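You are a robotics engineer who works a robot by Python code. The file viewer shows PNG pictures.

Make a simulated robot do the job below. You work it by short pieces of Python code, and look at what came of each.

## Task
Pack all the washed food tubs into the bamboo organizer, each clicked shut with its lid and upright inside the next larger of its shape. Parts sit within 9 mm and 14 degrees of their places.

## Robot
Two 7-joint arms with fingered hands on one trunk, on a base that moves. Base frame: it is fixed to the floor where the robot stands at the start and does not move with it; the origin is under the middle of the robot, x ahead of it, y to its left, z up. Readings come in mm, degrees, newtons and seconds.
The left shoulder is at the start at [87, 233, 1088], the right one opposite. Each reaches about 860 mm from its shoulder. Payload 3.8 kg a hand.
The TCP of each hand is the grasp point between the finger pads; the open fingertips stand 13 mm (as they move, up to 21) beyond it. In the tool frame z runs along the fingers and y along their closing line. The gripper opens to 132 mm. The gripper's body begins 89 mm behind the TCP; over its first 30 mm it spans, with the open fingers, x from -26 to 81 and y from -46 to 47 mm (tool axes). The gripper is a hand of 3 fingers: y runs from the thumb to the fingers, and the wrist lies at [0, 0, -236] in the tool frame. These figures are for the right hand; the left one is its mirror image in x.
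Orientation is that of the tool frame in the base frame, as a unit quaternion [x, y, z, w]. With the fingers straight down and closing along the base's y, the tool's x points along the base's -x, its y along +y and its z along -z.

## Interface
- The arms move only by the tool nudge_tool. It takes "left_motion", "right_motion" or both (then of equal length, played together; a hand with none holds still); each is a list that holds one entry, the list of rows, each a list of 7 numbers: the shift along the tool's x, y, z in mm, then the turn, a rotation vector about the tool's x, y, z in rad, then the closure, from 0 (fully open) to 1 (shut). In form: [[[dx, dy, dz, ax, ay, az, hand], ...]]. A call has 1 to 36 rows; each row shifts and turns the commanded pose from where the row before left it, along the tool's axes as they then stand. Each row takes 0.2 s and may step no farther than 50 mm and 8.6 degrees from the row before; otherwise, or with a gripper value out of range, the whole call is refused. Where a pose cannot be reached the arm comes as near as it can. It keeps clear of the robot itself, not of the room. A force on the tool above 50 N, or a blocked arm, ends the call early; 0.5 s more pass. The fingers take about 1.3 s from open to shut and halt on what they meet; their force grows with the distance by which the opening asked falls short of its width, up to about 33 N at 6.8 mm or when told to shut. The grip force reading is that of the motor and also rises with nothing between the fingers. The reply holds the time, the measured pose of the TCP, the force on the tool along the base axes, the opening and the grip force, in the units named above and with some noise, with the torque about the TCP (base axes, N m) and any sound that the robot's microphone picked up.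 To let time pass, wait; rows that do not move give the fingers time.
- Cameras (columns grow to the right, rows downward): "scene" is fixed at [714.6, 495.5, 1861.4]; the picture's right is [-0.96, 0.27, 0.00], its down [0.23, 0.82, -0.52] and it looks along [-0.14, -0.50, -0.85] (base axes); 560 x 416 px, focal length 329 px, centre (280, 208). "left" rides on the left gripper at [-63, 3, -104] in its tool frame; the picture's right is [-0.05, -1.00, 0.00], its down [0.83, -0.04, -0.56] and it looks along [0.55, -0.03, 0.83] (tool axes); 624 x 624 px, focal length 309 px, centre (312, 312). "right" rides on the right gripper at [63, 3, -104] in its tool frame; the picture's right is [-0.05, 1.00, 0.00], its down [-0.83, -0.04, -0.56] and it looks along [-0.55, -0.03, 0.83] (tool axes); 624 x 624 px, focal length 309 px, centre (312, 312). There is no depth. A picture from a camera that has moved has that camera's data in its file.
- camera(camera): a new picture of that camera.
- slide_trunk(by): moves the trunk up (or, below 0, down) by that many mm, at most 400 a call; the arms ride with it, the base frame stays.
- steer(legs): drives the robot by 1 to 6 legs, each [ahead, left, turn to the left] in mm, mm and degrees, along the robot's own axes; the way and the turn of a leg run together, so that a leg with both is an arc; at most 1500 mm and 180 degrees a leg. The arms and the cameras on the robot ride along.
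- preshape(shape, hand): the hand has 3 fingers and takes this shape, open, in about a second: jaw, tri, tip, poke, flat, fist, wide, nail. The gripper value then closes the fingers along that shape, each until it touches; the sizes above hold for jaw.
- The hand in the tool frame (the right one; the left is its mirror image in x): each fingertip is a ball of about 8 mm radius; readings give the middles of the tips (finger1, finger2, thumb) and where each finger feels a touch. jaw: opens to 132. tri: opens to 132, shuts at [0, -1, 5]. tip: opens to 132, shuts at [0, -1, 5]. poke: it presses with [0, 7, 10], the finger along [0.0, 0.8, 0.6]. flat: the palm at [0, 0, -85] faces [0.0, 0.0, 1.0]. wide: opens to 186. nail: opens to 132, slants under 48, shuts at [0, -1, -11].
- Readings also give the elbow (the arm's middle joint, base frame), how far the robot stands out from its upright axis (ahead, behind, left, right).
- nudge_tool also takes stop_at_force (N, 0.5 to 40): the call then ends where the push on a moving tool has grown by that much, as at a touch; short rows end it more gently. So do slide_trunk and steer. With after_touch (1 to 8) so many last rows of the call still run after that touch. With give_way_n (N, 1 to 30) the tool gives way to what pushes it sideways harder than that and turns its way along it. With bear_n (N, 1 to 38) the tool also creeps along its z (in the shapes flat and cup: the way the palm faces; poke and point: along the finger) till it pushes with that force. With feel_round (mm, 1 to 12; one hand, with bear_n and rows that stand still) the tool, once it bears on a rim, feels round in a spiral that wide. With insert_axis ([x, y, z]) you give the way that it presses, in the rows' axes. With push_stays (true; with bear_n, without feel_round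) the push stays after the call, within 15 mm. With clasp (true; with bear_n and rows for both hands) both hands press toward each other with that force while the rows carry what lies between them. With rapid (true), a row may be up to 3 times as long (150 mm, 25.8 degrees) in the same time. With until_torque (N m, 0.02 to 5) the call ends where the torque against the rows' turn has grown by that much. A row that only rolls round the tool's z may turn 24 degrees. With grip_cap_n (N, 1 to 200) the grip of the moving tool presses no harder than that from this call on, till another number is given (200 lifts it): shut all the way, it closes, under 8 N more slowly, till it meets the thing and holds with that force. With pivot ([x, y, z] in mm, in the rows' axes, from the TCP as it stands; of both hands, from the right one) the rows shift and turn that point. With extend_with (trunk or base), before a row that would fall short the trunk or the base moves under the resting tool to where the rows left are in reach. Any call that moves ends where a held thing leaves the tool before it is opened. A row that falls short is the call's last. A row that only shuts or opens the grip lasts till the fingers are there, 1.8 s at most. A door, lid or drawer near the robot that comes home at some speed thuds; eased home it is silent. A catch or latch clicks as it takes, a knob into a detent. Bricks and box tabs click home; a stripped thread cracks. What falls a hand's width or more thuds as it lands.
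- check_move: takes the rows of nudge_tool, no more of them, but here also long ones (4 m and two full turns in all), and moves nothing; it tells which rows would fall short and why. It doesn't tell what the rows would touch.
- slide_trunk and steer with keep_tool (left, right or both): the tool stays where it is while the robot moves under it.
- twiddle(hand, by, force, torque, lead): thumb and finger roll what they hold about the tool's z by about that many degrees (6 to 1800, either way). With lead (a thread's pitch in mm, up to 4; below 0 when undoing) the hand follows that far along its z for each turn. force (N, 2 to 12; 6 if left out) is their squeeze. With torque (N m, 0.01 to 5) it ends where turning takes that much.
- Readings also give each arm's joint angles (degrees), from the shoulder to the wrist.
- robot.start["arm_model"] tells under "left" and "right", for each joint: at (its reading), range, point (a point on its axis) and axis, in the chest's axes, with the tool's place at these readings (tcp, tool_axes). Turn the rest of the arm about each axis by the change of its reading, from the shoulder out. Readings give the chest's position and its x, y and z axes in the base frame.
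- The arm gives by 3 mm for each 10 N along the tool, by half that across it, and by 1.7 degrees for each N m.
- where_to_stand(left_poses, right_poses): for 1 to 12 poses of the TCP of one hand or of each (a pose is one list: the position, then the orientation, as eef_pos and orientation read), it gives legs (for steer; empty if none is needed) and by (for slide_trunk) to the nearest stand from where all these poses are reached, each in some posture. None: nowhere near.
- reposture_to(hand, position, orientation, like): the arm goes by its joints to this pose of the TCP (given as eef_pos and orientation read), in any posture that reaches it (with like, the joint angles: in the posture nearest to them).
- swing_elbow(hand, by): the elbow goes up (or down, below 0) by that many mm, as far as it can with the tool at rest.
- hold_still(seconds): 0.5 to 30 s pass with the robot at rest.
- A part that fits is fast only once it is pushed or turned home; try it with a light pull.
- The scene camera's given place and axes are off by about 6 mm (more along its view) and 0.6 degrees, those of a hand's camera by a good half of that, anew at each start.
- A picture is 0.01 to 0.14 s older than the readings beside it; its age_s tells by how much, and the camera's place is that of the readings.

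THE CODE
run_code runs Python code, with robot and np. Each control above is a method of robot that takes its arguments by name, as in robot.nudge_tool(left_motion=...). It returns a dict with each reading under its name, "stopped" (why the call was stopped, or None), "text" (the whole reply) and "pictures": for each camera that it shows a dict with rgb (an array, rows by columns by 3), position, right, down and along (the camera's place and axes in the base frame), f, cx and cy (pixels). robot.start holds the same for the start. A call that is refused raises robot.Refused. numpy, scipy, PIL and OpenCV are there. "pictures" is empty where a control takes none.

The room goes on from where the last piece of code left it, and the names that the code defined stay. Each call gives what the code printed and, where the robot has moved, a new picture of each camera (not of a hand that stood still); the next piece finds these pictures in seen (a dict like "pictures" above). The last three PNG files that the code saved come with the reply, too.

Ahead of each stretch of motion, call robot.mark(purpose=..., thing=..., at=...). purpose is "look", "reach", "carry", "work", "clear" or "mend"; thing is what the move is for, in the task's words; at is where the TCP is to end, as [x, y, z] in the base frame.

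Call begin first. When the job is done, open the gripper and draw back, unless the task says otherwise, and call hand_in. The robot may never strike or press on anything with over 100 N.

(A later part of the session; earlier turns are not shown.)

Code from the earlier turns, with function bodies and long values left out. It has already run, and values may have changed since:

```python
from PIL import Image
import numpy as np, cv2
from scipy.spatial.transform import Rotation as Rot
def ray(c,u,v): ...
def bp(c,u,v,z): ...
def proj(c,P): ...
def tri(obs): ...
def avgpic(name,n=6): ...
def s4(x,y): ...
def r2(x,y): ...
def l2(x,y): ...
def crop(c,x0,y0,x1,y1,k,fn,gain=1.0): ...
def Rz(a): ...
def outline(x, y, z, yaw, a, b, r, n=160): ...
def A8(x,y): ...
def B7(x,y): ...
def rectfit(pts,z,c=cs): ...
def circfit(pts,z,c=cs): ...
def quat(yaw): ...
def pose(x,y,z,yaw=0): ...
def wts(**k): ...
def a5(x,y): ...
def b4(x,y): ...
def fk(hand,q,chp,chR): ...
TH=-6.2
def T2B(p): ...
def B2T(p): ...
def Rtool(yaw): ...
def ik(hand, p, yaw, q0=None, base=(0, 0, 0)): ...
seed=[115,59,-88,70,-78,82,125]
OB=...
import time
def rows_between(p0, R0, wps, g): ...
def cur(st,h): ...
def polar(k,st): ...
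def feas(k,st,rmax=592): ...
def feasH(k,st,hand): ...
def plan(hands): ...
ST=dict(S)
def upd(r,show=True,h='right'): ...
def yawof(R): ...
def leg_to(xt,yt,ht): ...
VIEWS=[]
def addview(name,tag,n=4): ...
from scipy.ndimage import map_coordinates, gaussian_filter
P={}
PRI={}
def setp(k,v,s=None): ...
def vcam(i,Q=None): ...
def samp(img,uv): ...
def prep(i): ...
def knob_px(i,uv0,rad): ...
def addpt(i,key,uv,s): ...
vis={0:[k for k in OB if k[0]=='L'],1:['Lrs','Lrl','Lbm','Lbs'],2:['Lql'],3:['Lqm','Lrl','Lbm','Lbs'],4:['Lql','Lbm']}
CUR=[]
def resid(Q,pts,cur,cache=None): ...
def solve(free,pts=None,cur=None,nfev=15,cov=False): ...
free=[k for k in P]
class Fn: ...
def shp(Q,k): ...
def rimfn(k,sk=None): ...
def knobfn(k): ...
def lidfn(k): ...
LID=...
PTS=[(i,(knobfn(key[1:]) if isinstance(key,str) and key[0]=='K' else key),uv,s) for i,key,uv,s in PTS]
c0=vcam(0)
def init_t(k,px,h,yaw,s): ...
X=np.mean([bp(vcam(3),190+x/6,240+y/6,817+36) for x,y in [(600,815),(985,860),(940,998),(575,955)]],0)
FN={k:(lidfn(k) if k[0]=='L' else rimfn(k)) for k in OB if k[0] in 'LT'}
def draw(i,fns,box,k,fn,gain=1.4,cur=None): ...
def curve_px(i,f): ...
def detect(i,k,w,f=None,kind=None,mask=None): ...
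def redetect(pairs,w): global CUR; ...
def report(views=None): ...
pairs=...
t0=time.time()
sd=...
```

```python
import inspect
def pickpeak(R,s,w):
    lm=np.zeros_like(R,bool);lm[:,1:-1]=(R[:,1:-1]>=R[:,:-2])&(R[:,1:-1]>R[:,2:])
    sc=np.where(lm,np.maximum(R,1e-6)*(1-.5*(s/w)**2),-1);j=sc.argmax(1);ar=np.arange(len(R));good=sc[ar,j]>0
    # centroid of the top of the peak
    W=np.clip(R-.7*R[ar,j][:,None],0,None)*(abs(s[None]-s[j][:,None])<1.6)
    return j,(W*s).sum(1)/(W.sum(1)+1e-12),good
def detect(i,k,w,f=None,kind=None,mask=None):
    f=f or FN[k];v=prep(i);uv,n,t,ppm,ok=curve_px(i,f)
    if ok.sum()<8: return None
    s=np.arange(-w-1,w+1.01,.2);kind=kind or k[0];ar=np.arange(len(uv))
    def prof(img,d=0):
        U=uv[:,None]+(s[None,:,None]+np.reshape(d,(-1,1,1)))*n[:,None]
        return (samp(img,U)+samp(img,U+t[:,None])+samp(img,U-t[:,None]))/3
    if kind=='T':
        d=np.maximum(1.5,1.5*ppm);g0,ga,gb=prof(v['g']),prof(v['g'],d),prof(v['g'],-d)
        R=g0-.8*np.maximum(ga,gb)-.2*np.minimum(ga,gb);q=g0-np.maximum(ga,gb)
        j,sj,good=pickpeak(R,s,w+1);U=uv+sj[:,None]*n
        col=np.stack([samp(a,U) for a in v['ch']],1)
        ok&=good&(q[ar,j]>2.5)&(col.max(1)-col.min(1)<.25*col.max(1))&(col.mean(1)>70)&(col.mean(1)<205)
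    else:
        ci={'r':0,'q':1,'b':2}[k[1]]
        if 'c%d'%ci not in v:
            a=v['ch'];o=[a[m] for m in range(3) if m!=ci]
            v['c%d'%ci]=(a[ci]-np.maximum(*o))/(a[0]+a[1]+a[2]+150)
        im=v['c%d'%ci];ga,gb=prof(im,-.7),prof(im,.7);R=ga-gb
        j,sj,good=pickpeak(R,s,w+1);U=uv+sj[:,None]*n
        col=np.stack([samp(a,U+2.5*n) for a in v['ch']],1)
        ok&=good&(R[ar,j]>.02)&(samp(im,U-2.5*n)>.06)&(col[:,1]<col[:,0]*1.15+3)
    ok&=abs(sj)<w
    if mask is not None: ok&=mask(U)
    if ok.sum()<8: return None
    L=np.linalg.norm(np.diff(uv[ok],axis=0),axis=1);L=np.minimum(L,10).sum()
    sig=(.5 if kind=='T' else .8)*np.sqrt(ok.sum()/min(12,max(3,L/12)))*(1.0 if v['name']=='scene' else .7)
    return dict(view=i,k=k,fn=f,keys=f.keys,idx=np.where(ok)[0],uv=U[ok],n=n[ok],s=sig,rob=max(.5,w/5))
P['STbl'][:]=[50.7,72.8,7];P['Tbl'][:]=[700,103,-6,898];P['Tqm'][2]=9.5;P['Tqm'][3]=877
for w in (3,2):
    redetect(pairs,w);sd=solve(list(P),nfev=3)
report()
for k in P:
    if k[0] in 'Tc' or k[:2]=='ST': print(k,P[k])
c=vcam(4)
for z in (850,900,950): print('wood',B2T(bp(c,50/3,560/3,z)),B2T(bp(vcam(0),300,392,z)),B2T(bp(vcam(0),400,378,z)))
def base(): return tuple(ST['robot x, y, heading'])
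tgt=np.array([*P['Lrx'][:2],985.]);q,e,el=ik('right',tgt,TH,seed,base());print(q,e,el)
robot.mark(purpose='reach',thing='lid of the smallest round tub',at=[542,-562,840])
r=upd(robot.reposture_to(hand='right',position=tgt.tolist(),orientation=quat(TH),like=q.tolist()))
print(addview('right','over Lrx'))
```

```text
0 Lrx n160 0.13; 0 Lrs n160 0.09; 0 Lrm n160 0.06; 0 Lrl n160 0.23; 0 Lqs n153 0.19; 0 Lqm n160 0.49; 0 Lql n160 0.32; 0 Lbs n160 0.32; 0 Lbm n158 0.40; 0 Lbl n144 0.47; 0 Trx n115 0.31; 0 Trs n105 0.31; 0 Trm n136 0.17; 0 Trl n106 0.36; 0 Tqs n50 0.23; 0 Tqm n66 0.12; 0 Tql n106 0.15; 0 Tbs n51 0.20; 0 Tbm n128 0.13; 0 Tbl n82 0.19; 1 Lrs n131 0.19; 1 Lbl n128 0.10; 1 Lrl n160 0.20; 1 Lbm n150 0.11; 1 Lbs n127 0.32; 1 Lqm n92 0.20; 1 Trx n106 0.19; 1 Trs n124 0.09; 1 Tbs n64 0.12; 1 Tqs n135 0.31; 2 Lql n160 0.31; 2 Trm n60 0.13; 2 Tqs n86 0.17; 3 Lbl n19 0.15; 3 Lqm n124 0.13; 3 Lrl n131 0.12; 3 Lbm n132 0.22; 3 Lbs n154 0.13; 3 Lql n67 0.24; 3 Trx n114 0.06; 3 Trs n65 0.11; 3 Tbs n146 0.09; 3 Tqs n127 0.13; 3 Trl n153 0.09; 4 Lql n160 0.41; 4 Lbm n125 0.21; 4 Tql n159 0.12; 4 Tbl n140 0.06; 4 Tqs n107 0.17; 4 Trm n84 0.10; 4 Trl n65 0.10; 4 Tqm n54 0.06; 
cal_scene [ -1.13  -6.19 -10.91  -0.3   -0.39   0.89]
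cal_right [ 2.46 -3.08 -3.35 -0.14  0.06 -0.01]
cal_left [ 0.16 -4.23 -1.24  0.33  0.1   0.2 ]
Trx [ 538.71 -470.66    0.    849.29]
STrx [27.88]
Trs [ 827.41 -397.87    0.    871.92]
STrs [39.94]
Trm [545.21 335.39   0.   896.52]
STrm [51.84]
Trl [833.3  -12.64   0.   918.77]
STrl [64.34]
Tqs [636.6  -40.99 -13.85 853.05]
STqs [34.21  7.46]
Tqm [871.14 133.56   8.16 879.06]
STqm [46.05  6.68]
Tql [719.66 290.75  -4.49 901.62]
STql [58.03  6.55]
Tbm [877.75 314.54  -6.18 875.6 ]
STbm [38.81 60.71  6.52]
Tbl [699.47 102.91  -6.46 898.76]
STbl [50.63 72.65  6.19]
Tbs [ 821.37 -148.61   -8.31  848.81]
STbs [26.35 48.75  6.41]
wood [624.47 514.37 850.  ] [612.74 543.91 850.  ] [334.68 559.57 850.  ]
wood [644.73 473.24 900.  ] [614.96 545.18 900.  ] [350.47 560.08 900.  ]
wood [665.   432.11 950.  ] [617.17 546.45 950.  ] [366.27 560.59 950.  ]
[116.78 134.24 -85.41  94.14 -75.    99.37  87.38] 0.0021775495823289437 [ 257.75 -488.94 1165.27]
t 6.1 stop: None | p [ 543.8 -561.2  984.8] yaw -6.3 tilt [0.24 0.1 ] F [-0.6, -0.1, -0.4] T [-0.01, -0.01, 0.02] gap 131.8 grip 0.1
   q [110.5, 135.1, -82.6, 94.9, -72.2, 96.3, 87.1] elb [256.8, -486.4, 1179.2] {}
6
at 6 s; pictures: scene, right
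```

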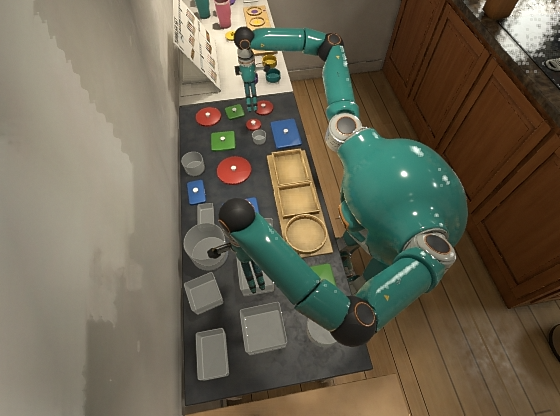

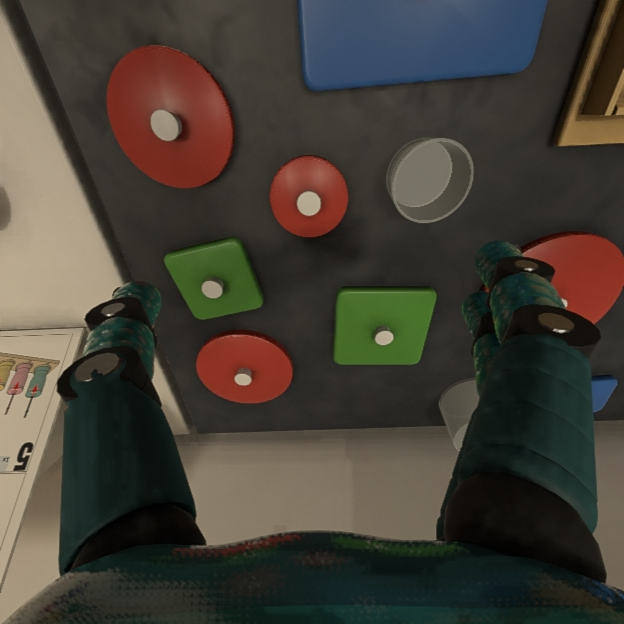

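```python
setp('rk',[9],[2])
def knobcur(k): return Fn(lambda Q,c: outline(Q[k][0],Q[k][1],Q['zk'][0],0,Q['rk'][0],Q['rk'][0],Q['rk'][0],48),[k,'zk','rk'])
for k in LID: FN['K'+k[1:]]=knobcur(k)
detect0=detect
def detect(i,k,w,f=None,kind=None,mask=None):
    if (kind or k[0])!='K': return detect0(i,k,w,f,kind,mask)
    f=f or FN[k];v=prep(i);uv,n,t,ppm,ok=curve_px(i,f)
    if ok.sum()<8: return None
    if 'mn' not in v: v['mn']=np.min(v['ch'],0)
    s=np.arange(-w-1,w+1.01,.2);ar=np.arange(len(uv))
    def prof(d): return samp(v['mn'],uv[:,None]+(s[None,:,None]+d)*n[:,None])
    ga,gb=prof(-.7),prof(.7);R=(ga-gb)*(ga>60)
    j,sj,good=pickpeak(R,s,w+1);U=uv+sj[:,None]*n
    ins=samp(v['mn'],U-2.5*n);ref=np.percentile(ins,70)
    ok&=good&(R[ar,j]>10)&(abs(sj)<w)&(ins>.85*ref)&(ref>80)
    if mask is not None: ok&=mask(U)
    if ok.sum()<8: return None
    return dict(view=i,k=k,fn=f,keys=f.keys,idx=np.where(ok)[0],uv=U[ok],n=n[ok],s=.3*np.sqrt(ok.sum()/6),rob=max(.5,w/5))
def useview(i,ks,ws=(6,3,2),free=None,show=True):
    if 'v%d'%i not in P: setp('v%d'%i,[0]*6,[.4,.4,.4,.06,.06,.06])
    for w in ws:
        redetect([(i,k) for k in ks],w);sd=solve(free or list(P),nfev=2)
    if show:
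        report([i]);print('v',P['v%d'%i],'cal',P['cal_'+VIEWS[i]['name']],sd.get('cal_'+VIEWS[i]['name']))
    return sd
sd=useview(6,['Lrx','Krx','Lrs','Krs','Lqs','Kqs','Lqm','Kqm','Lrm','Krm','Lbl','Lrl','Trx'])
for k in ['zk','lz','rk','Lrx','SLrx','Trx','STrx','Lrs','SLrs','Lqs','SLqs','Lrm','Lqm','Trs']: print(k,P[k],sd[k])
draw(6,FN.values(),(90,30,500,420),4,'a.png',cur=CUR)
```

```text
6 Lrx n160 0.18; 6 Krx n48 0.07; 6 Lrs n160 0.17; 6 Krs n48 0.16; 6 Lqs n160 0.11; 6 Kqs n48 0.12; 6 Lqm n160 0.25; 6 Kqm n48 0.06; 6 Lrm n160 0.10; 6 Krm n48 0.12; 6 Lbl n68 0.08; 6 Lrl n51 0.16; 6 Trx n160 0.09; 
v [-0.2  -0.23 -0.07  0.02 -0.03  0.  ] cal [ 1.09 -1.49 -2.17 -0.13  0.18 -0.22] [1.79 2.05 2.15 0.07 0.06 0.08]
zk [837.54] [2.29]
lz [12.11 19.85] [0.22 0.29]
rk [9.47] [0.06]
Lrx [ 545.05 -562.02    0.  ] [2.04 1.89 0.  ]
SLrx [32.6] [0.16]
Trx [ 541.74 -470.15    0.    850.18] [2.01 1.85 0.   2.28]
STrx [27.8] [0.07]
Lrs [ 476.64 -652.75    0.  ] [2.05 1.91 0.  ]
SLrs [44.28] [0.16]
Lqs [ 608.07 -664.42    4.53] [2.13 1.99 0.6 ]
SLqs [37.81  7.93] [0.22 1.44]
Lrm [ 727.96 -669.28    0.  ] [2.26 2.08 0.  ]
Lqm [ 692.05 -506.87   -9.02] [2.13 1.95 0.39]
Trs [ 829.7  -396.69    0.    872.34] [2.5  2.1  0.   2.45]
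at 6 s; pictures: a.png
```

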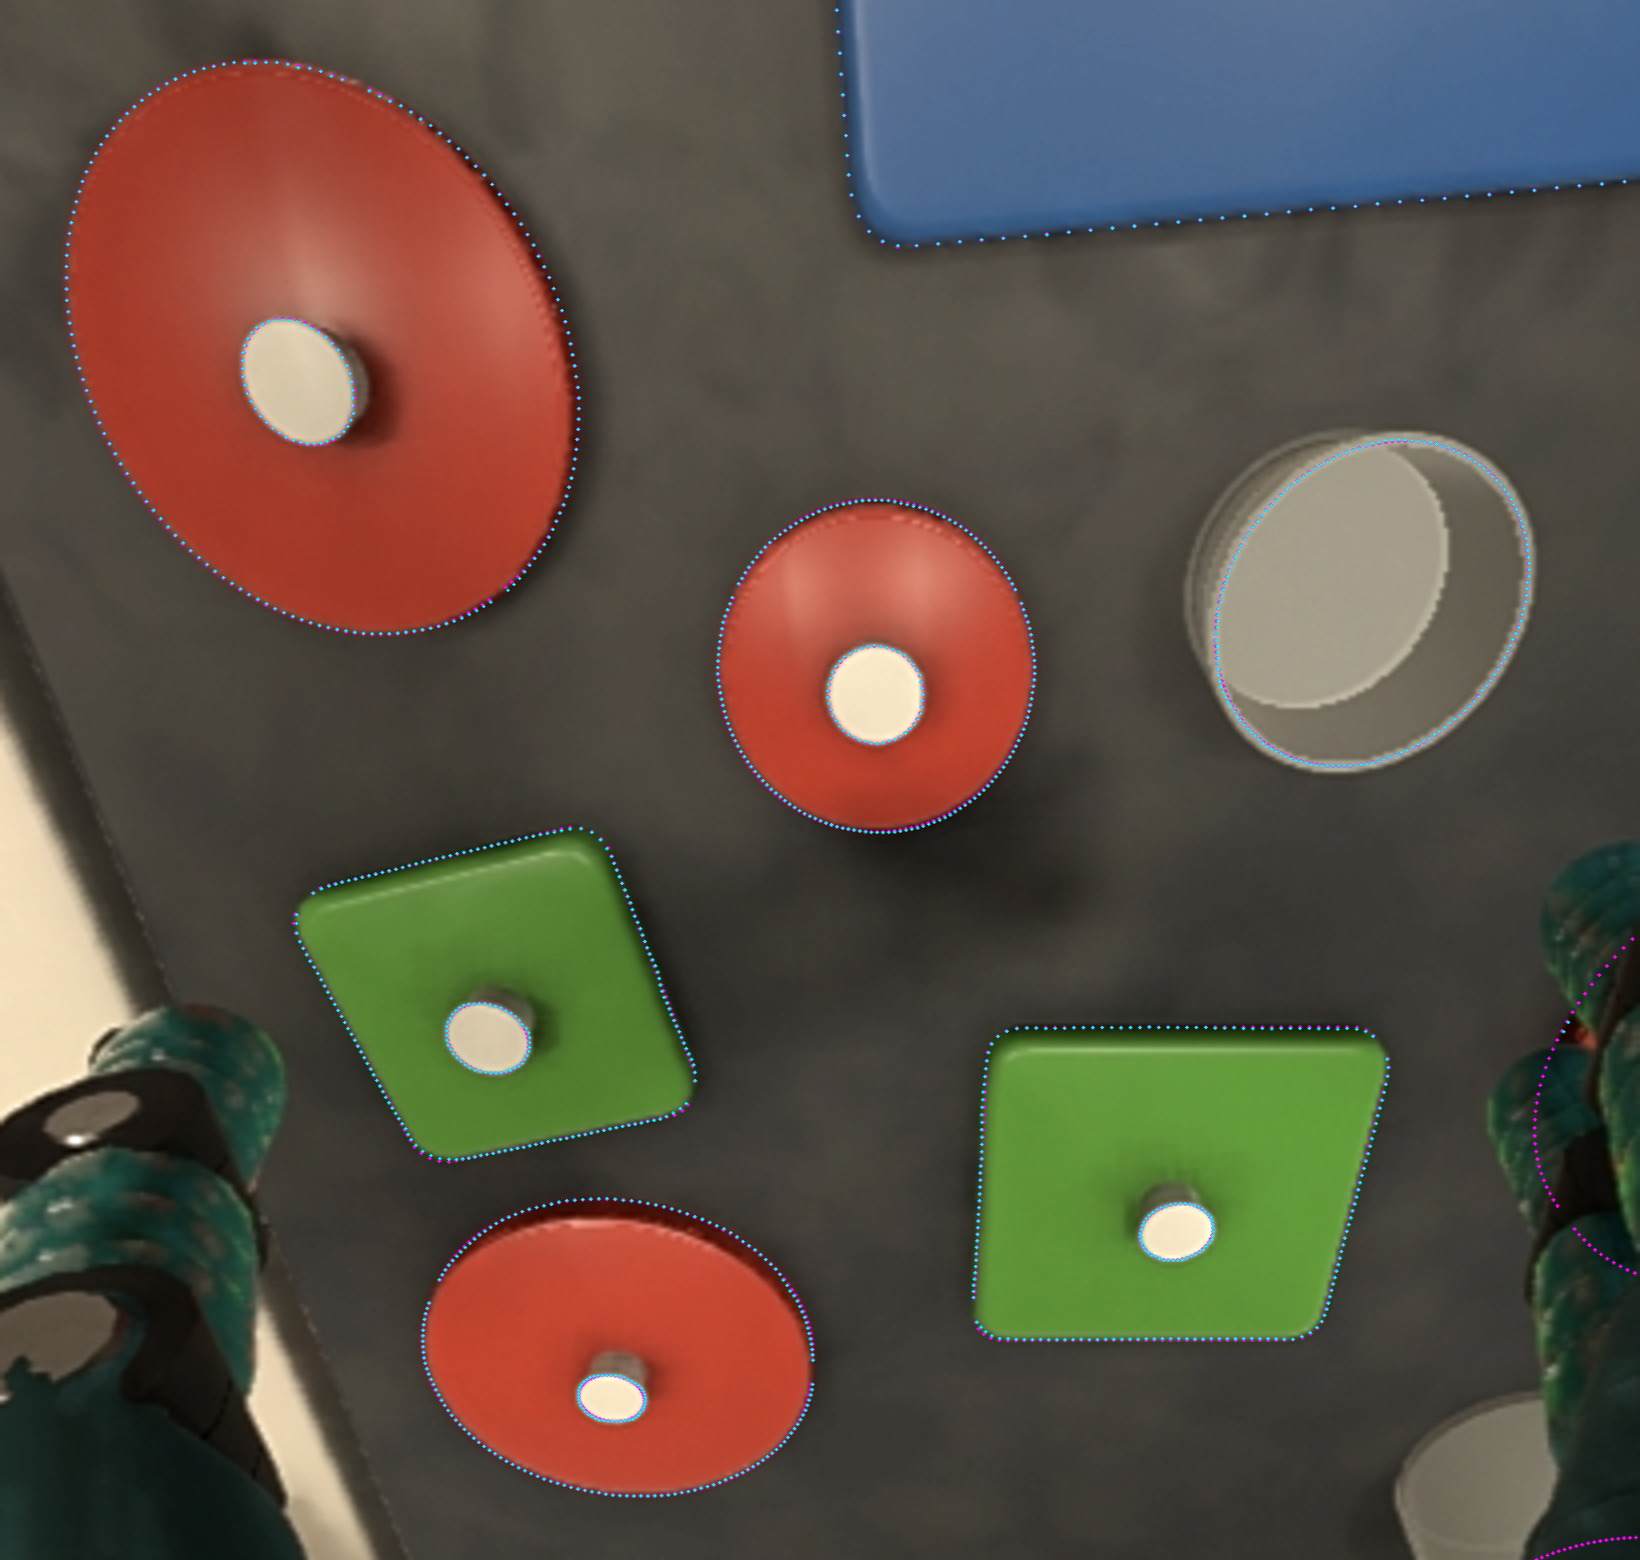

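```python
def mkpath(start,wps,blend=60,vmax=44,wmax=7.5,acc=16,nmin=2,nrows=None,vend=None):
    # start, wps: (x,y,z,yaw); rounded polyline, eased timing; returns list of (x,y,z,yaw)
    W=np.array([start]+list(wps),float);K=vmax/wmax;W=W*[1,1,1,K]
    bl=np.broadcast_to(blend,(max(len(W)-2,1),));pts=[W[0]]
    for i in range(1,len(W)-1):
        a,b=W[i-1]-W[i],W[i+1]-W[i];la,lb=np.linalg.norm(a),np.linalg.norm(b)
        A=W[i]+a/la*min(bl[i-1],la*(.5 if i>1 else .95));B=W[i]+b/lb*min(bl[i-1],lb*(.5 if i<len(W)-2 else .95))
        for u in np.linspace(0,1,25): pts.append((1-u)**2*A+2*u*(1-u)*W[i]+u*u*B)
    pts.append(W[-1]);pts=np.array(pts);d=np.diff(pts,axis=0)
    s=np.r_[0,np.cumsum(np.maximum(np.linalg.norm(d[:,:3],axis=1),abs(d[:,3]))+1e-9)];L=s[-1]
    g=np.linspace(0,L,600);m=(g[1:]+g[:-1])/2
    v=np.minimum(vmax,np.minimum(np.sqrt(2*acc*m),np.sqrt(2*acc*(L-m))))
    T=np.r_[0,np.cumsum(np.diff(g)/v)];n=nrows or max(nmin,int(np.ceil(T[-1])))
    ss=np.interp(np.linspace(0,T[-1],n+1)[1:],T,g)
    return np.stack([np.interp(ss,s,pts[:,k]) for k in range(4)],1)/[1,1,1,K]
GR={'right':0.,'left':0.}
def here(h='right'):
    p,R=cur(ST,h);return np.r_[p,yawof(R)]
def torows(h,path,grips=None,level=True):
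    p0,R0=cur(ST,h);n=len(path)
    g=np.full(n,GR[h]) if grips is None else np.broadcast_to(grips,(n,))
    if not level: R0=Rtool(yawof(R0))
    return rows_between(p0,R0,[(w[:3],Rtool(w[3]),gg) for w,gg in zip(path,g)],0)
def ramp(n,a,b,i0=0,i1=None):
    i1=n if i1 is None else i1
    return a+(b-a)*np.clip((np.arange(n)+1-i0)/max(i1-i0,1),0,1)
def chk(**k):
    t=robot.check_move(**k)['text']
    if 'fall short' in t: raise RuntimeError(t)
    return t
def relpos(x,y,z):
    b=base();return Rz(b[2])@[x,y,z]+[b[0],b[1],0]
pl=mkpath(here('left'),[(*relpos(440,480,1073),75),(*relpos(230,580,1073),120)],blend=200)
n=len(pl);print(n)
pr=mkpath(here(),[(*(P['Lrx'][:2]+Rz(TH)[:2,:2]@[0,-2]),868,TH)],nrows=n,vmax=15,acc=4)
RL=torows('left',pl);RR=torows('right',pr,ramp(n,0,.7,2,n-2))
print(chk(left_motion=[RL],right_motion=[RR]))
robot.mark(purpose='reach',thing='lid of the smallest round tub',at=[545,-564,840])
r=upd(robot.nudge_tool(left_motion=[RL],right_motion=[RR]));GR['right']=.7
print(pr[-1],r['right_fingertips'],r['left_eef_pos'],pl[-1],r['left_joint angles'],r['chest position'],base())
print(addview('right','near Lrx'),addview('left','park'))
```

```text
18
every row is in reach
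left fingertips at the last pose, as now bent (base frame): [[320.0, 616.0, 1067.0], [332.0, 596.0, 1067.0], [455.0, 680.0, 1068.0]]
right fingertips at the last pose, as now bent (base frame): [[539.0, -490.0, 863.0], [562.0, -493.0, 863.0], [535.0, -639.0, 864.0]]
t 10.2 stop: None | p [ 542.5 -564.5  867.6] yaw -6.3 tilt [-0.47 -0.2 ] F [-0.3, 1.1, 0.2] T [0.0, 0.02, 0.0] gap 38.6 grip 0.1
   q [107.6, 133.7, -100.5, 99.9, -74.0, 75.3, 87.2] elb [261.8, -488.7, 1173.2] {"left joints allow a turn about the tool's z of": [190.0, -160.0], "right joints allow a turn about the tool's z of": [90.0, -260.0]}
[ 544.84 -564.01  868.     -6.2 ] [[11.4, 28.3, 4.7], [-12.3, 28.4, 5.0], [-0.9, -28.6, 4.3]] [388.3, 640.7, 1072.2] [ 388.78  641.26 1073.    120.  ] [106.9, 143.1, -64.4, 100.9, -65.0, 110.4, 15.5] [250.7, 46.7, 1074.0] (205.0, 45.0, 4.5)
7 8
at 10 s; pictures: scene, right, left
```

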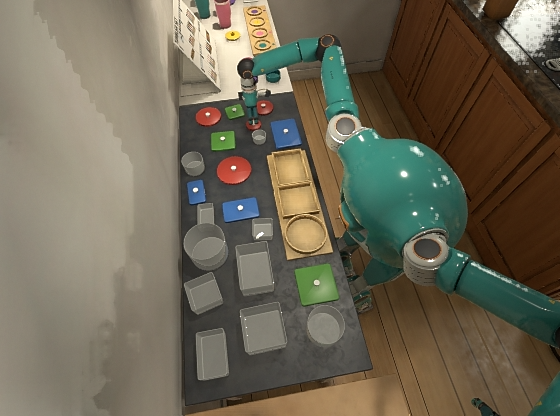

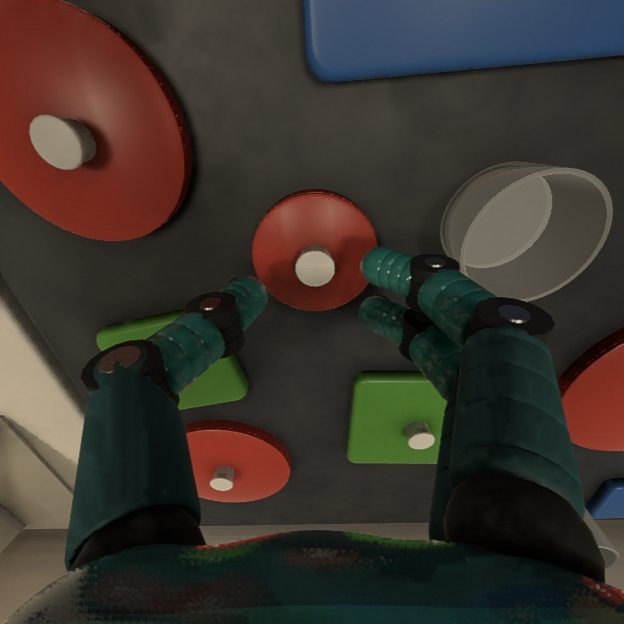

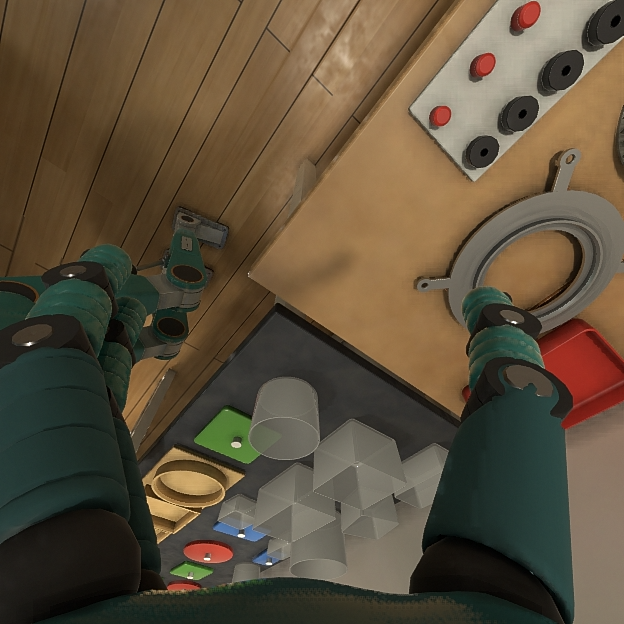

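```python
sd=useview(7,['Lrx','Krx','Lrs','Krs','Kqm','Krm','Lqm','Lrm','Lbl','Trx'],ws=(4,2))
sd=useview(8,['Lql','Trm','Tql','Lbm','Lrl','Tbl'],ws=(5,3,2))
for k in ['cal_right','zk','lz','rk','Lrx','SLrx','Trx','STrx','Trm','v6','v7']: print(k,P[k],sd[k])
def toolpose(i):
    # tool pose at view i, corrected by the fitted per-view error
    v=VIEWS[i];p,R=cur(v['st'],v['name'])
    Rc=np.array([v['right'],v['down'],v['along']]).T;e=P.get('v%d'%i,np.zeros(6))
    dR=Rc@Rot.from_rotvec(np.radians(e[3:])).as_matrix()@np.linalg.inv(Rc)
    return v['position']+Rc@e[:3]+dR@(p-v['position']),dR@R
def tipfns(i):
    p,R=toolpose(i);out=[]
    for t in VIEWS[i]['st']['right_fingertips']:
        def f(Q,c,t=t):
            X=p+R@t;d=X-c['position'];d/=np.linalg.norm(d);a=np.cross(d,[1,0,0]);a/=np.linalg.norm(a);b=np.cross(d,a);u=np.linspace(0,6.28,40)[:,None]
            return X+8*(a*np.cos(u)+b*np.sin(u)),None
        out.append(f)
    return out
draw(7,tipfns(7)+[FN['Krx'],FN['Lrx']],(200,170,460,380),6,'a.png',gain=2)
draw(6,tipfns(6),(60,200,600,380),3,'b.png',gain=2.2)
crop(VIEWS[7],10,90,120,190,10,'c.png',1.6)
def getcmd(h='right'):
    tips=np.array(ST[h+'_fingertips']);A=[];B=[];rng=np.random.default_rng(1)
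    for j in range(10):
        d=rng.uniform(-1,1,3)*(3 if j<6 else 60)
        t=robot.check_move(**{h+'_motion':[[[*map(float,d),0,0,0,GR[h]]]]})['text']
        B+=eval(t.split('(base frame): ')[1].split('\n')[0]);A+=list(tips+d)
    A=np.array(A);B=np.array(B,float);R=Rot.align_vectors(B-B.mean(0),A-A.mean(0))[0].as_matrix()
    return B.mean(0)-R@A.mean(0),R
t0=time.time();pc,Rc=getcmd();print(time.time()-t0,pc,np.degrees(Rc[:2,2]),yawof(Rc))
print(robot.check_move(right_motion=[[[0,0,0,0,0,0,.7]]]))
print(toolpose(7)[0],np.degrees(toolpose(7)[1][:2,2]))
```

```text
7 Lrx n142 0.26; 7 Krx n38 0.17; 7 Lrs n100 0.67; 7 Krs n48 0.21; 7 Kqm n48 0.17; 7 Krm n48 0.21; 7 Lqm n85 0.15; 7 Lrm n108 0.30; 7 Lbl n36 0.16; 7 Trx n115 0.12; 
v [ 0.19  0.18  0.21  0.03  0.01 -0.05] cal [ 1.48 -1.49 -2.37 -0.08  0.15 -0.23] [1.75 2.03 2.14 0.06 0.06 0.07]
8 Lql n112 0.11; 8 Trm n137 0.10; 8 Tql n96 0.16; 8 Lbm n75 0.57; 8 Lrl n136 0.54; 8 Tbl n89 0.09; 
v [ 0.08  0.06 -0.13 -0.01 -0.01  0.02] cal [ 3.54 -3.51  1.04  0.1   0.1   0.18] [0.84 1.39 1.93 0.07 0.08 0.08]
cal_right [-0.75 -1.76 -3.5  -0.03  0.15 -0.28] [1.04 1.51 1.97 0.06 0.05 0.07]
zk [838.91] [2.26]
lz [12.14 20.26] [0.15 0.22]
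rk [9.44] [0.04]
Lrx [ 543.17 -563.86    0.  ] [1.17 1.08 0.  ]
SLrx [32.33] [0.1]
Trx [ 539.89 -472.13    0.    851.49] [1.09 1.03 0.   2.26]
STrx [27.77] [0.06]
Trm [542.88 330.83   0.   896.5 ] [0.6  0.57 0.   2.25]
v6 [-0.3  -0.26 -0.22  0.01 -0.02  0.03] [0.3  0.3  0.28 0.05 0.05 0.04]
v7 [ 0.24  0.3   0.11  0.02  0.02 -0.05] [0.3  0.28 0.28 0.04 0.05 0.04]
1.9163453578948975 [ 542.2  -565.12  867.76] [-0.23 -0.22] -6.179128429293062
{'stopped': None, 'text': 'every row is in reach\nright fingertips at the last pose, as now bent (base frame): [[534.0, -536.0, 863.0], [558.0, -538.0, 863.0], [540.0, -594.0, 864.0]]', 'every row is in reach': '', 'right fingertips at the last pose, as now bent (base frame)': [[534.0, -536.0, 863.0], [558.0, -538.0, 863.0], [540.0, -594.0, 864.0]], 'pictures': {}}
[ 542.82 -564.28  867.65] [-0.49 -0.21]
at 10 s; pictures: scene, a.png, b.png, c.png
```

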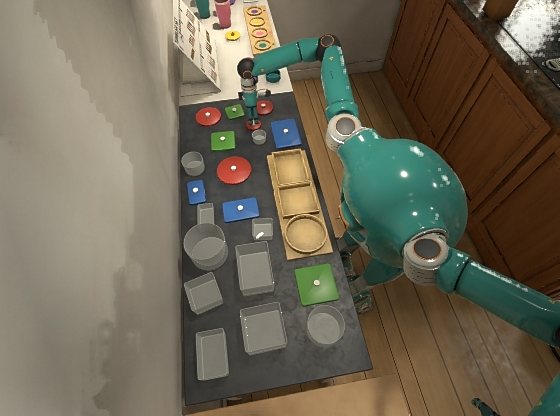

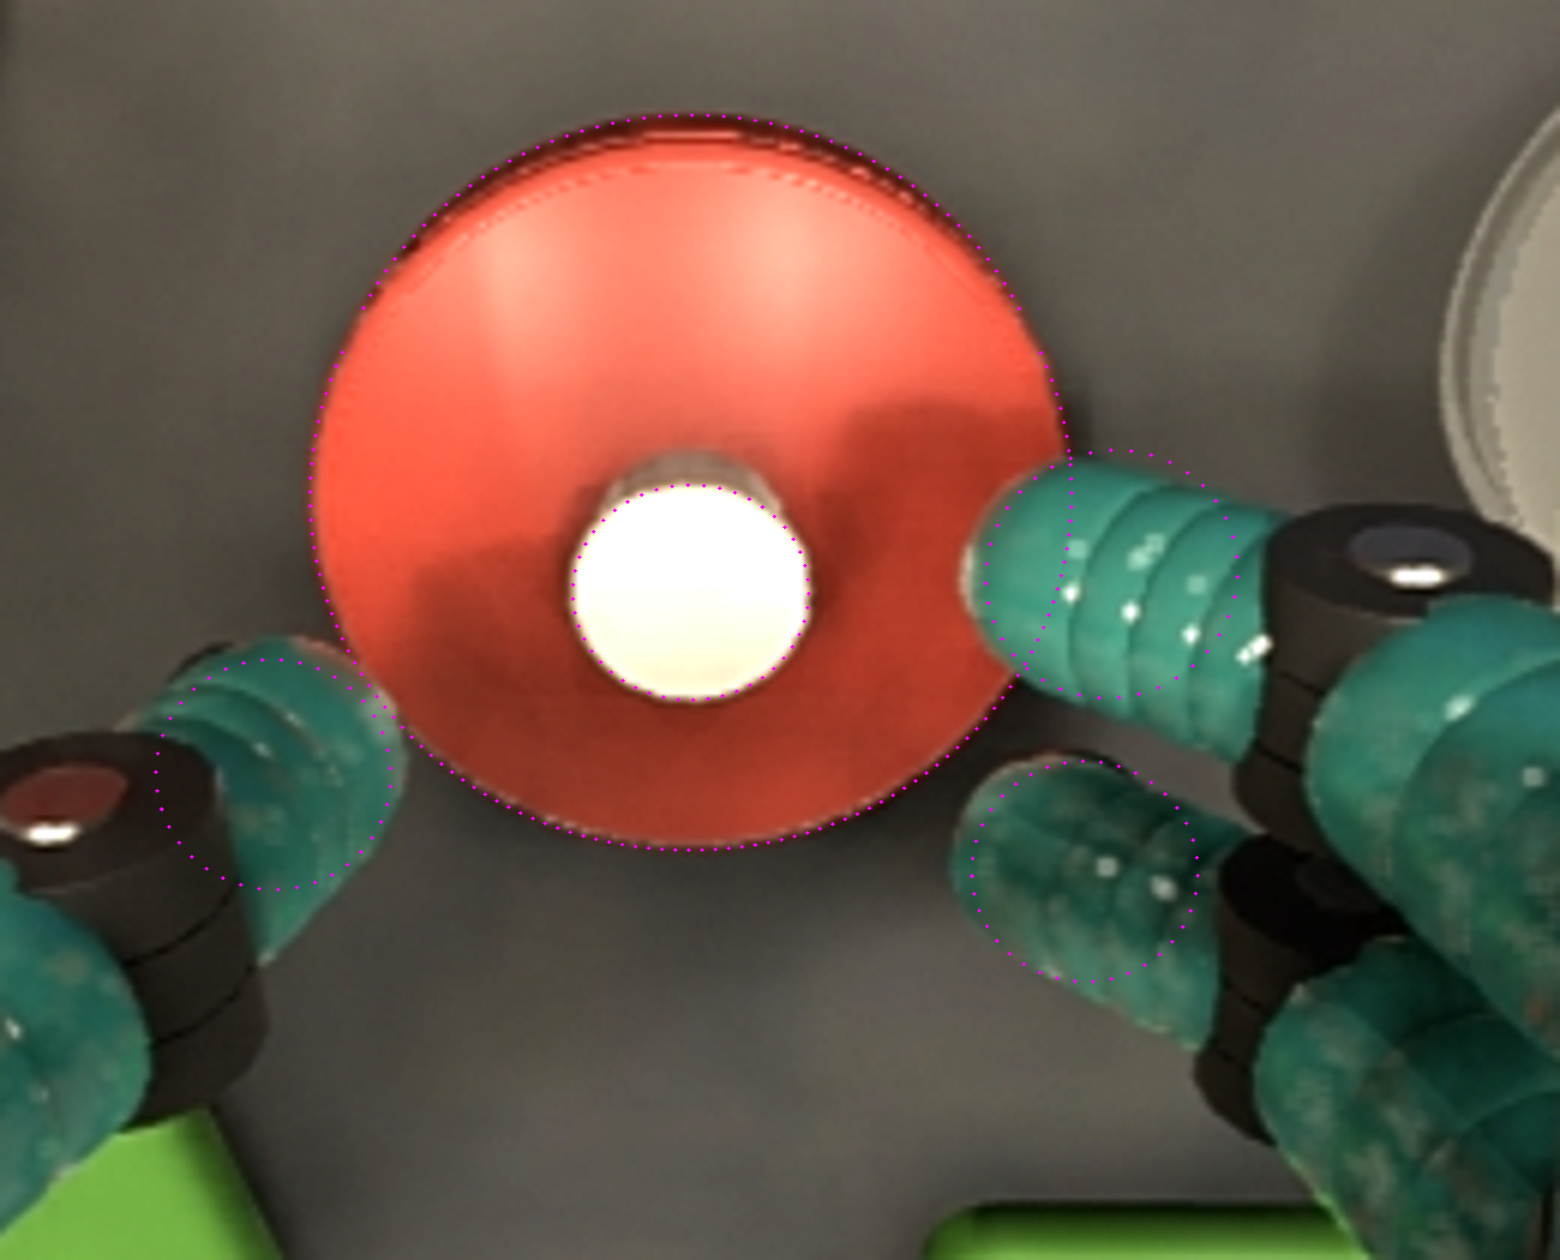

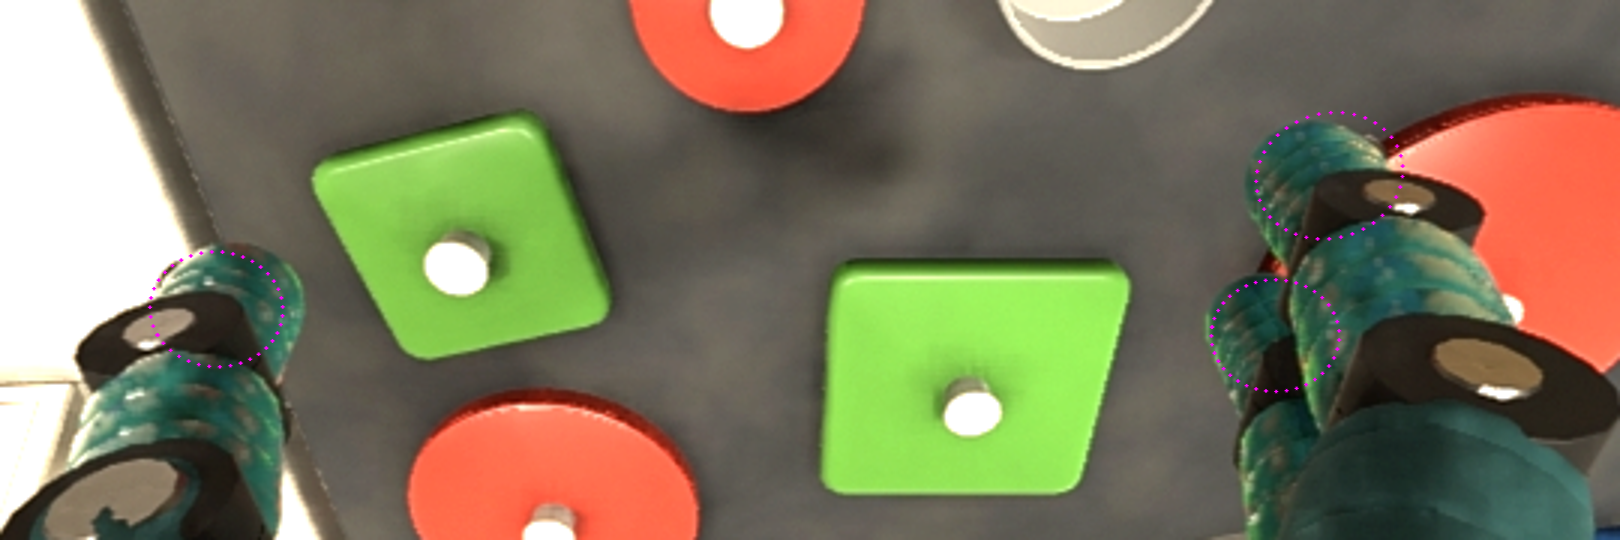

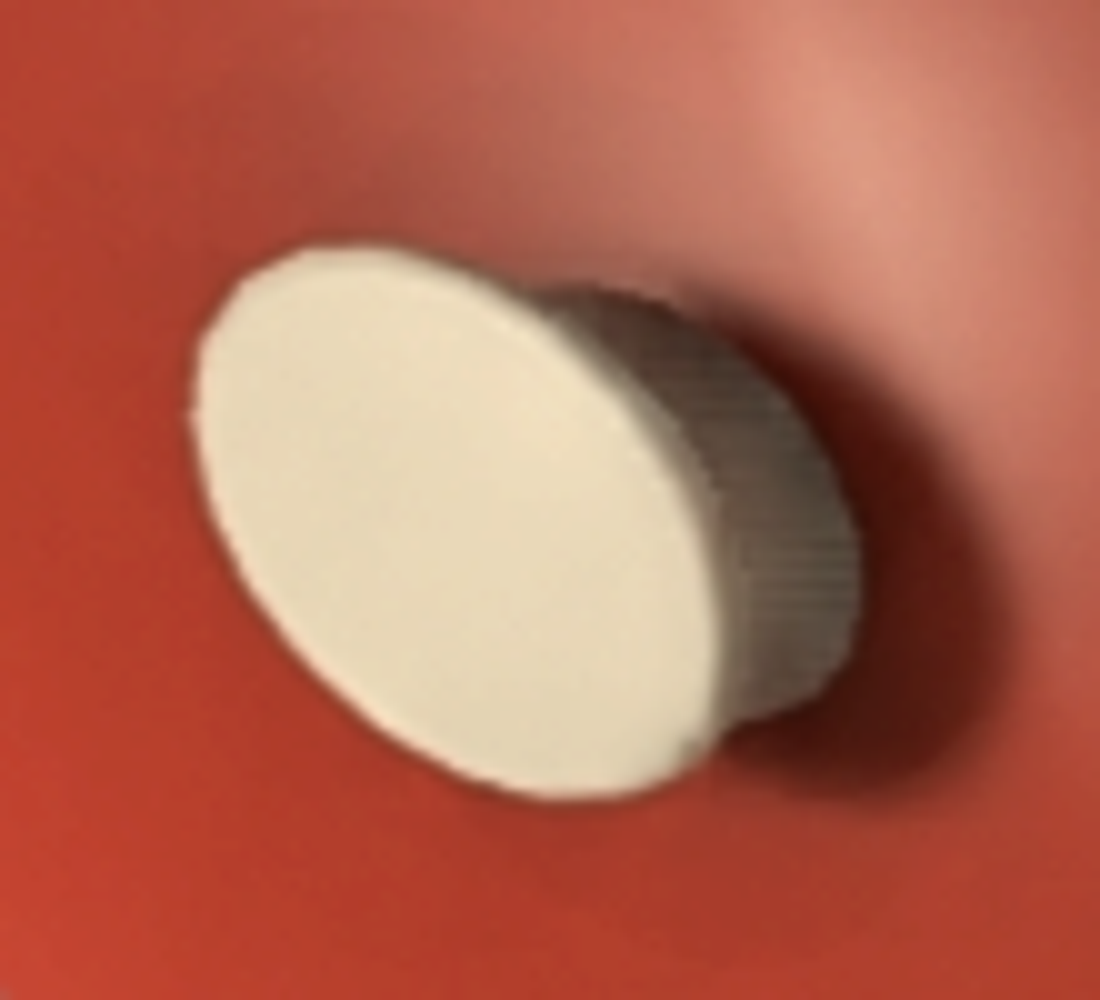

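```python
KOFF=np.array([-.5,2.3,0])
def tcp_for(xy,yaw,off=None):
    off=KOFF if off is None else off
    return np.array(xy[:2])-(Rtool(yaw)@np.r_[off[:2],0])[:2]
def downpath(xy,yaw,zfast,zend,step=1.,first=5.):
    # sideways correction early, then steps that shrink to `step`
    s=here();zs=[];z=s[2]
    while z>zend+1e-6:
        d=min(first,max(step,(z-zfast)*.6)) if z>zfast else step
        z=max(z-d,zend);zs.append(z)
    zs=np.array(zs);m=max(2,min(int((zs>zfast+3).sum()),4));u=np.clip((np.arange(len(zs))+1)/m,0,1)[:,None]
    a=np.array([s[0],s[1],s[3]]);b=np.array([xy[0],xy[1],s[3]+((yaw-s[3]+180)%360-180)]);w=a+(b-a)*u
    return np.c_[w[:,:2],zs,w[:,2]]
def nud(path,grips=None,check=True,**k):
    R=torows('right',path,grips)
    if check: chk(right_motion=[R])
    r=robot.nudge_tool(right_motion=[R],**k);GR['right']=R[-1][6]
    return upd(r)
xy=tcp_for(P['Lrx'],TH);pa=downpath(xy,TH,843,835);print(pa)
r=nud(pa,ramp(len(pa),.7,.78,0,3),stop_at_force=2)
print(r['text'])
```

```text
[[ 542.48 -564.9   862.6    -6.28]
 [ 542.46 -565.3   857.6    -6.25]
 [ 542.44 -565.69  852.6    -6.23]
 [ 542.42 -566.09  847.6    -6.2 ]
 [ 542.42 -566.09  844.84   -6.2 ]
 [ 542.42 -566.09  843.74   -6.2 ]
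 [ 542.42 -566.09  842.74   -6.2 ]
 [ 542.42 -566.09  841.74   -6.2 ]
 [ 542.42 -566.09  840.74   -6.2 ]
 [ 542.42 -566.09  839.74   -6.2 ]
 [ 542.42 -566.09  838.74   -6.2 ]
 [ 542.42 -566.09  837.74   -6.2 ]
 [ 542.42 -566.09  836.74   -6.2 ]
 [ 542.42 -566.09  835.74   -6.2 ]
 [ 542.42 -566.09  835.     -6.2 ]]
t 12.1 stop: stopped in row 7 (right hand): the force on the tool changed by as much as was asked; the commanded pose now lies on the row's line, as far along as the tool got | p [ 543.3 -566.2  844.5] yaw -6.0 tilt [ 0.23 -0.01] F [0.8, -0.1, -0.1] T [-0.01, 0.03, 0.02] gap 27.6 grip 0.1
   q [106.7, 132.6, -104.2, 99.5, -73.4, 70.2, 85.8] elb [267.0, -488.8, 1172.8] {"right joints allow a turn about the tool's z of": [90.0, -260.0], 'stopped in row 7 (right hand)': "the force on the tool changed by as much as was asked; the commanded pose now lies on the row's line, as far along as the tool got"}
clock: 12.1
left_eef_pos: [388.5, 640.8, 1072.2]
left_orientation: [0.865, -0.501, 0.001, 0.001]
left_contact_force: [-0.2, -1.0, 0.6]
left_torque: [0.04, -0.03, -0.01]
left_finger_gap: 131.8
left_grip_force: 0.0
left_shape: jaw
left_fingertips: [[-11.2, 74.1, 4.8], [12.4, 74.0, 4.7], [0.0, -75.1, 4.2]]
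left_joint angles: [106.9, 143.1, -64.4, 100.9, -65.0, 110.4, 15.6]
left_elbow: [131.4, 549.2, 1196.7]
right_eef_pos: [543.3, -566.2, 844.5]
right_orientation: [0.052, 0.999, 0.0, 0.002]
right_contact_force: [0.8, -0.1, -0.1]
right_torque: [-0.01, 0.03, 0.02]
right_finger_gap: 27.6
right_grip_force: 0.1
right_shape: jaw
right_fingertips: [[12.5, 22.3, 5.6], [-12.5, 21.8, 4.8], [-0.2, -23.1, 3.6]]
right_joint angles: [106.7, 132.6, -104.2, 99.5, -73.4, 70.2, 85.8]
right_elbow: [267.0, -488.8, 1172.8]
right joints allow a turn about the tool's z of: [90.0, -260.0]
trunk travel left (down, up): [-375.0, 107.0]
robot x, y, heading: [205.0, 45.0, 4.5]
stands out: [329.0, 280.0, 665.0, 701.0]
chest position: [250.6, 46.7, 1074.0]
chest axes: [[0.8898, 0.0722, -0.4506], [-0.0809, 0.9967, 0.0], [0.4491, 0.0365, 0.8927]]
stopped in row 7 (right hand): the force on the tool changed by as much as was asked; the commanded pose now lies on the row's line, as far along as the tool got
at 12 s; pictures: scene, right
```

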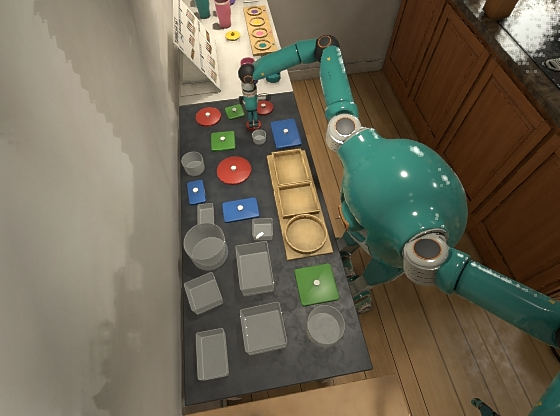

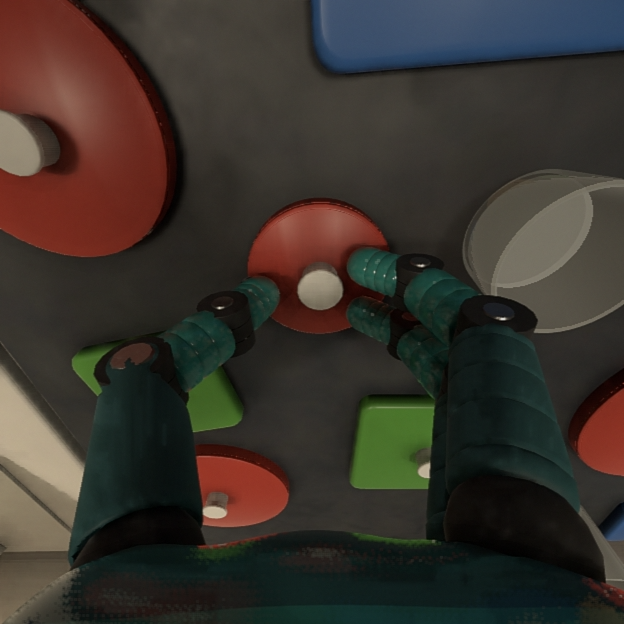

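```python
i=addview('right','touch Lrx');sd=useview(i,['Lrx','Krx','Lrs','Krm','Lqm','Lrm','Lbl','Trx'],ws=(3,2))
p,R=toolpose(i);print(p,R.T@(np.r_[P['Lrx'][:2],P['zk']]-p))
r=upd(robot.nudge_tool(right_motion=[[[0,0,0,0,0,0,.78]]*3],bear_n=2.5))
print(r['right_fingertips'])
```

```text
9 Lrx n109 0.27; 9 Krx n23 0.10; 9 Lrs n81 0.19; 9 Krm n48 0.29; 9 Lqm n70 0.26; 9 Lrm n95 0.25; 9 Lbl n14 0.13; 9 Trx n44 0.16; 
v [-0.52  0.44  0.14 -0.01 -0.06 -0.02] cal [-0.73 -1.51 -3.36  0.01  0.16 -0.28] [1.01 1.5  1.97 0.06 0.05 0.07]
[ 543.65 -566.92  844.64] [1.02 3.37 5.65]
t 13.2 stop: None | p [ 542.9 -565.7  844.3] yaw -6.0 tilt [ 0.23 -0.01] F [0.7, -0.2, 2.4] T [0.0, -0.02, 0.01] gap 28.3 grip 0.2
   q [106.6, 132.7, -104.2, 99.7, -73.4, 70.1, 85.9] elb [269.2, -490.2, 1170.7] {'left_mean force': [0.0, 0.28, 0.05], 'right_mean force': [0.58, -0.21, 2.04], 'right_touch': [[14.0, 21.4, 14.6], [-9.2, 20.8, 15.3], [1.9, -25.3, 13.6]], "right joints allow a turn about the tool's z of": [90.0, -260.0]}
[[12.5, 22.3, 5.6], [-12.5, 21.8, 4.8], [-0.2, -23.1, 3.6]]
at 13 s; pictures: scene
```

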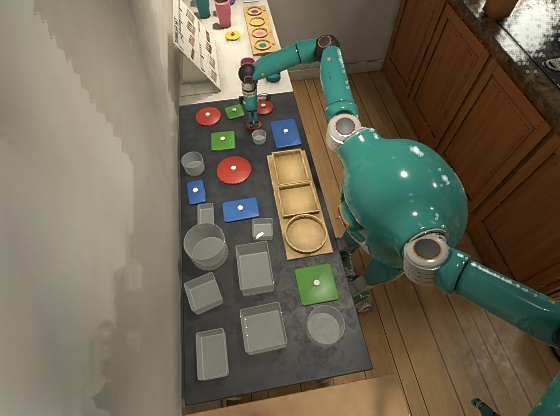

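```python
robot.mark(purpose='reach',thing='lid of the smallest round tub',at=[543,-566,844])
r=upd(robot.nudge_tool(right_motion=[[[0,0,0,0,0,0,1]]],grip_cap_n=20));GR['right']=1.
print(r['right_fingertips'])
i=addview('right','grip Lrx');crop(VIEWS[i],220,170,440,370,6,'a.png',2)
```

```text
t 13.9 stop: None | p [ 542.8 -566.7  844.6] yaw -6.0 tilt [ 0.22 -0.13] F [-0.6, 1.0, 2.9] T [0.0, 0.0, -0.01] gap 14.5 grip 0.1
   q [106.6, 132.7, -104.2, 99.7, -73.5, 70.2, 85.9] elb [269.2, -490.2, 1170.7] {'left_mean force': [0.11, 0.21, 0.22], 'right_mean force': [0.43, -0.13, 2.6], 'right_touch': [[11.3, 13.9, 13.1], None, [1.5, -18.6, 14.9]], "right joints allow a turn about the tool's z of": [90.0, -260.0]}
[[12.1, 16.6, 6.0], [-12.3, 14.6, 4.7], [0.5, -17.4, 3.7]]
at 14 s; pictures: scene, right, a.png
```

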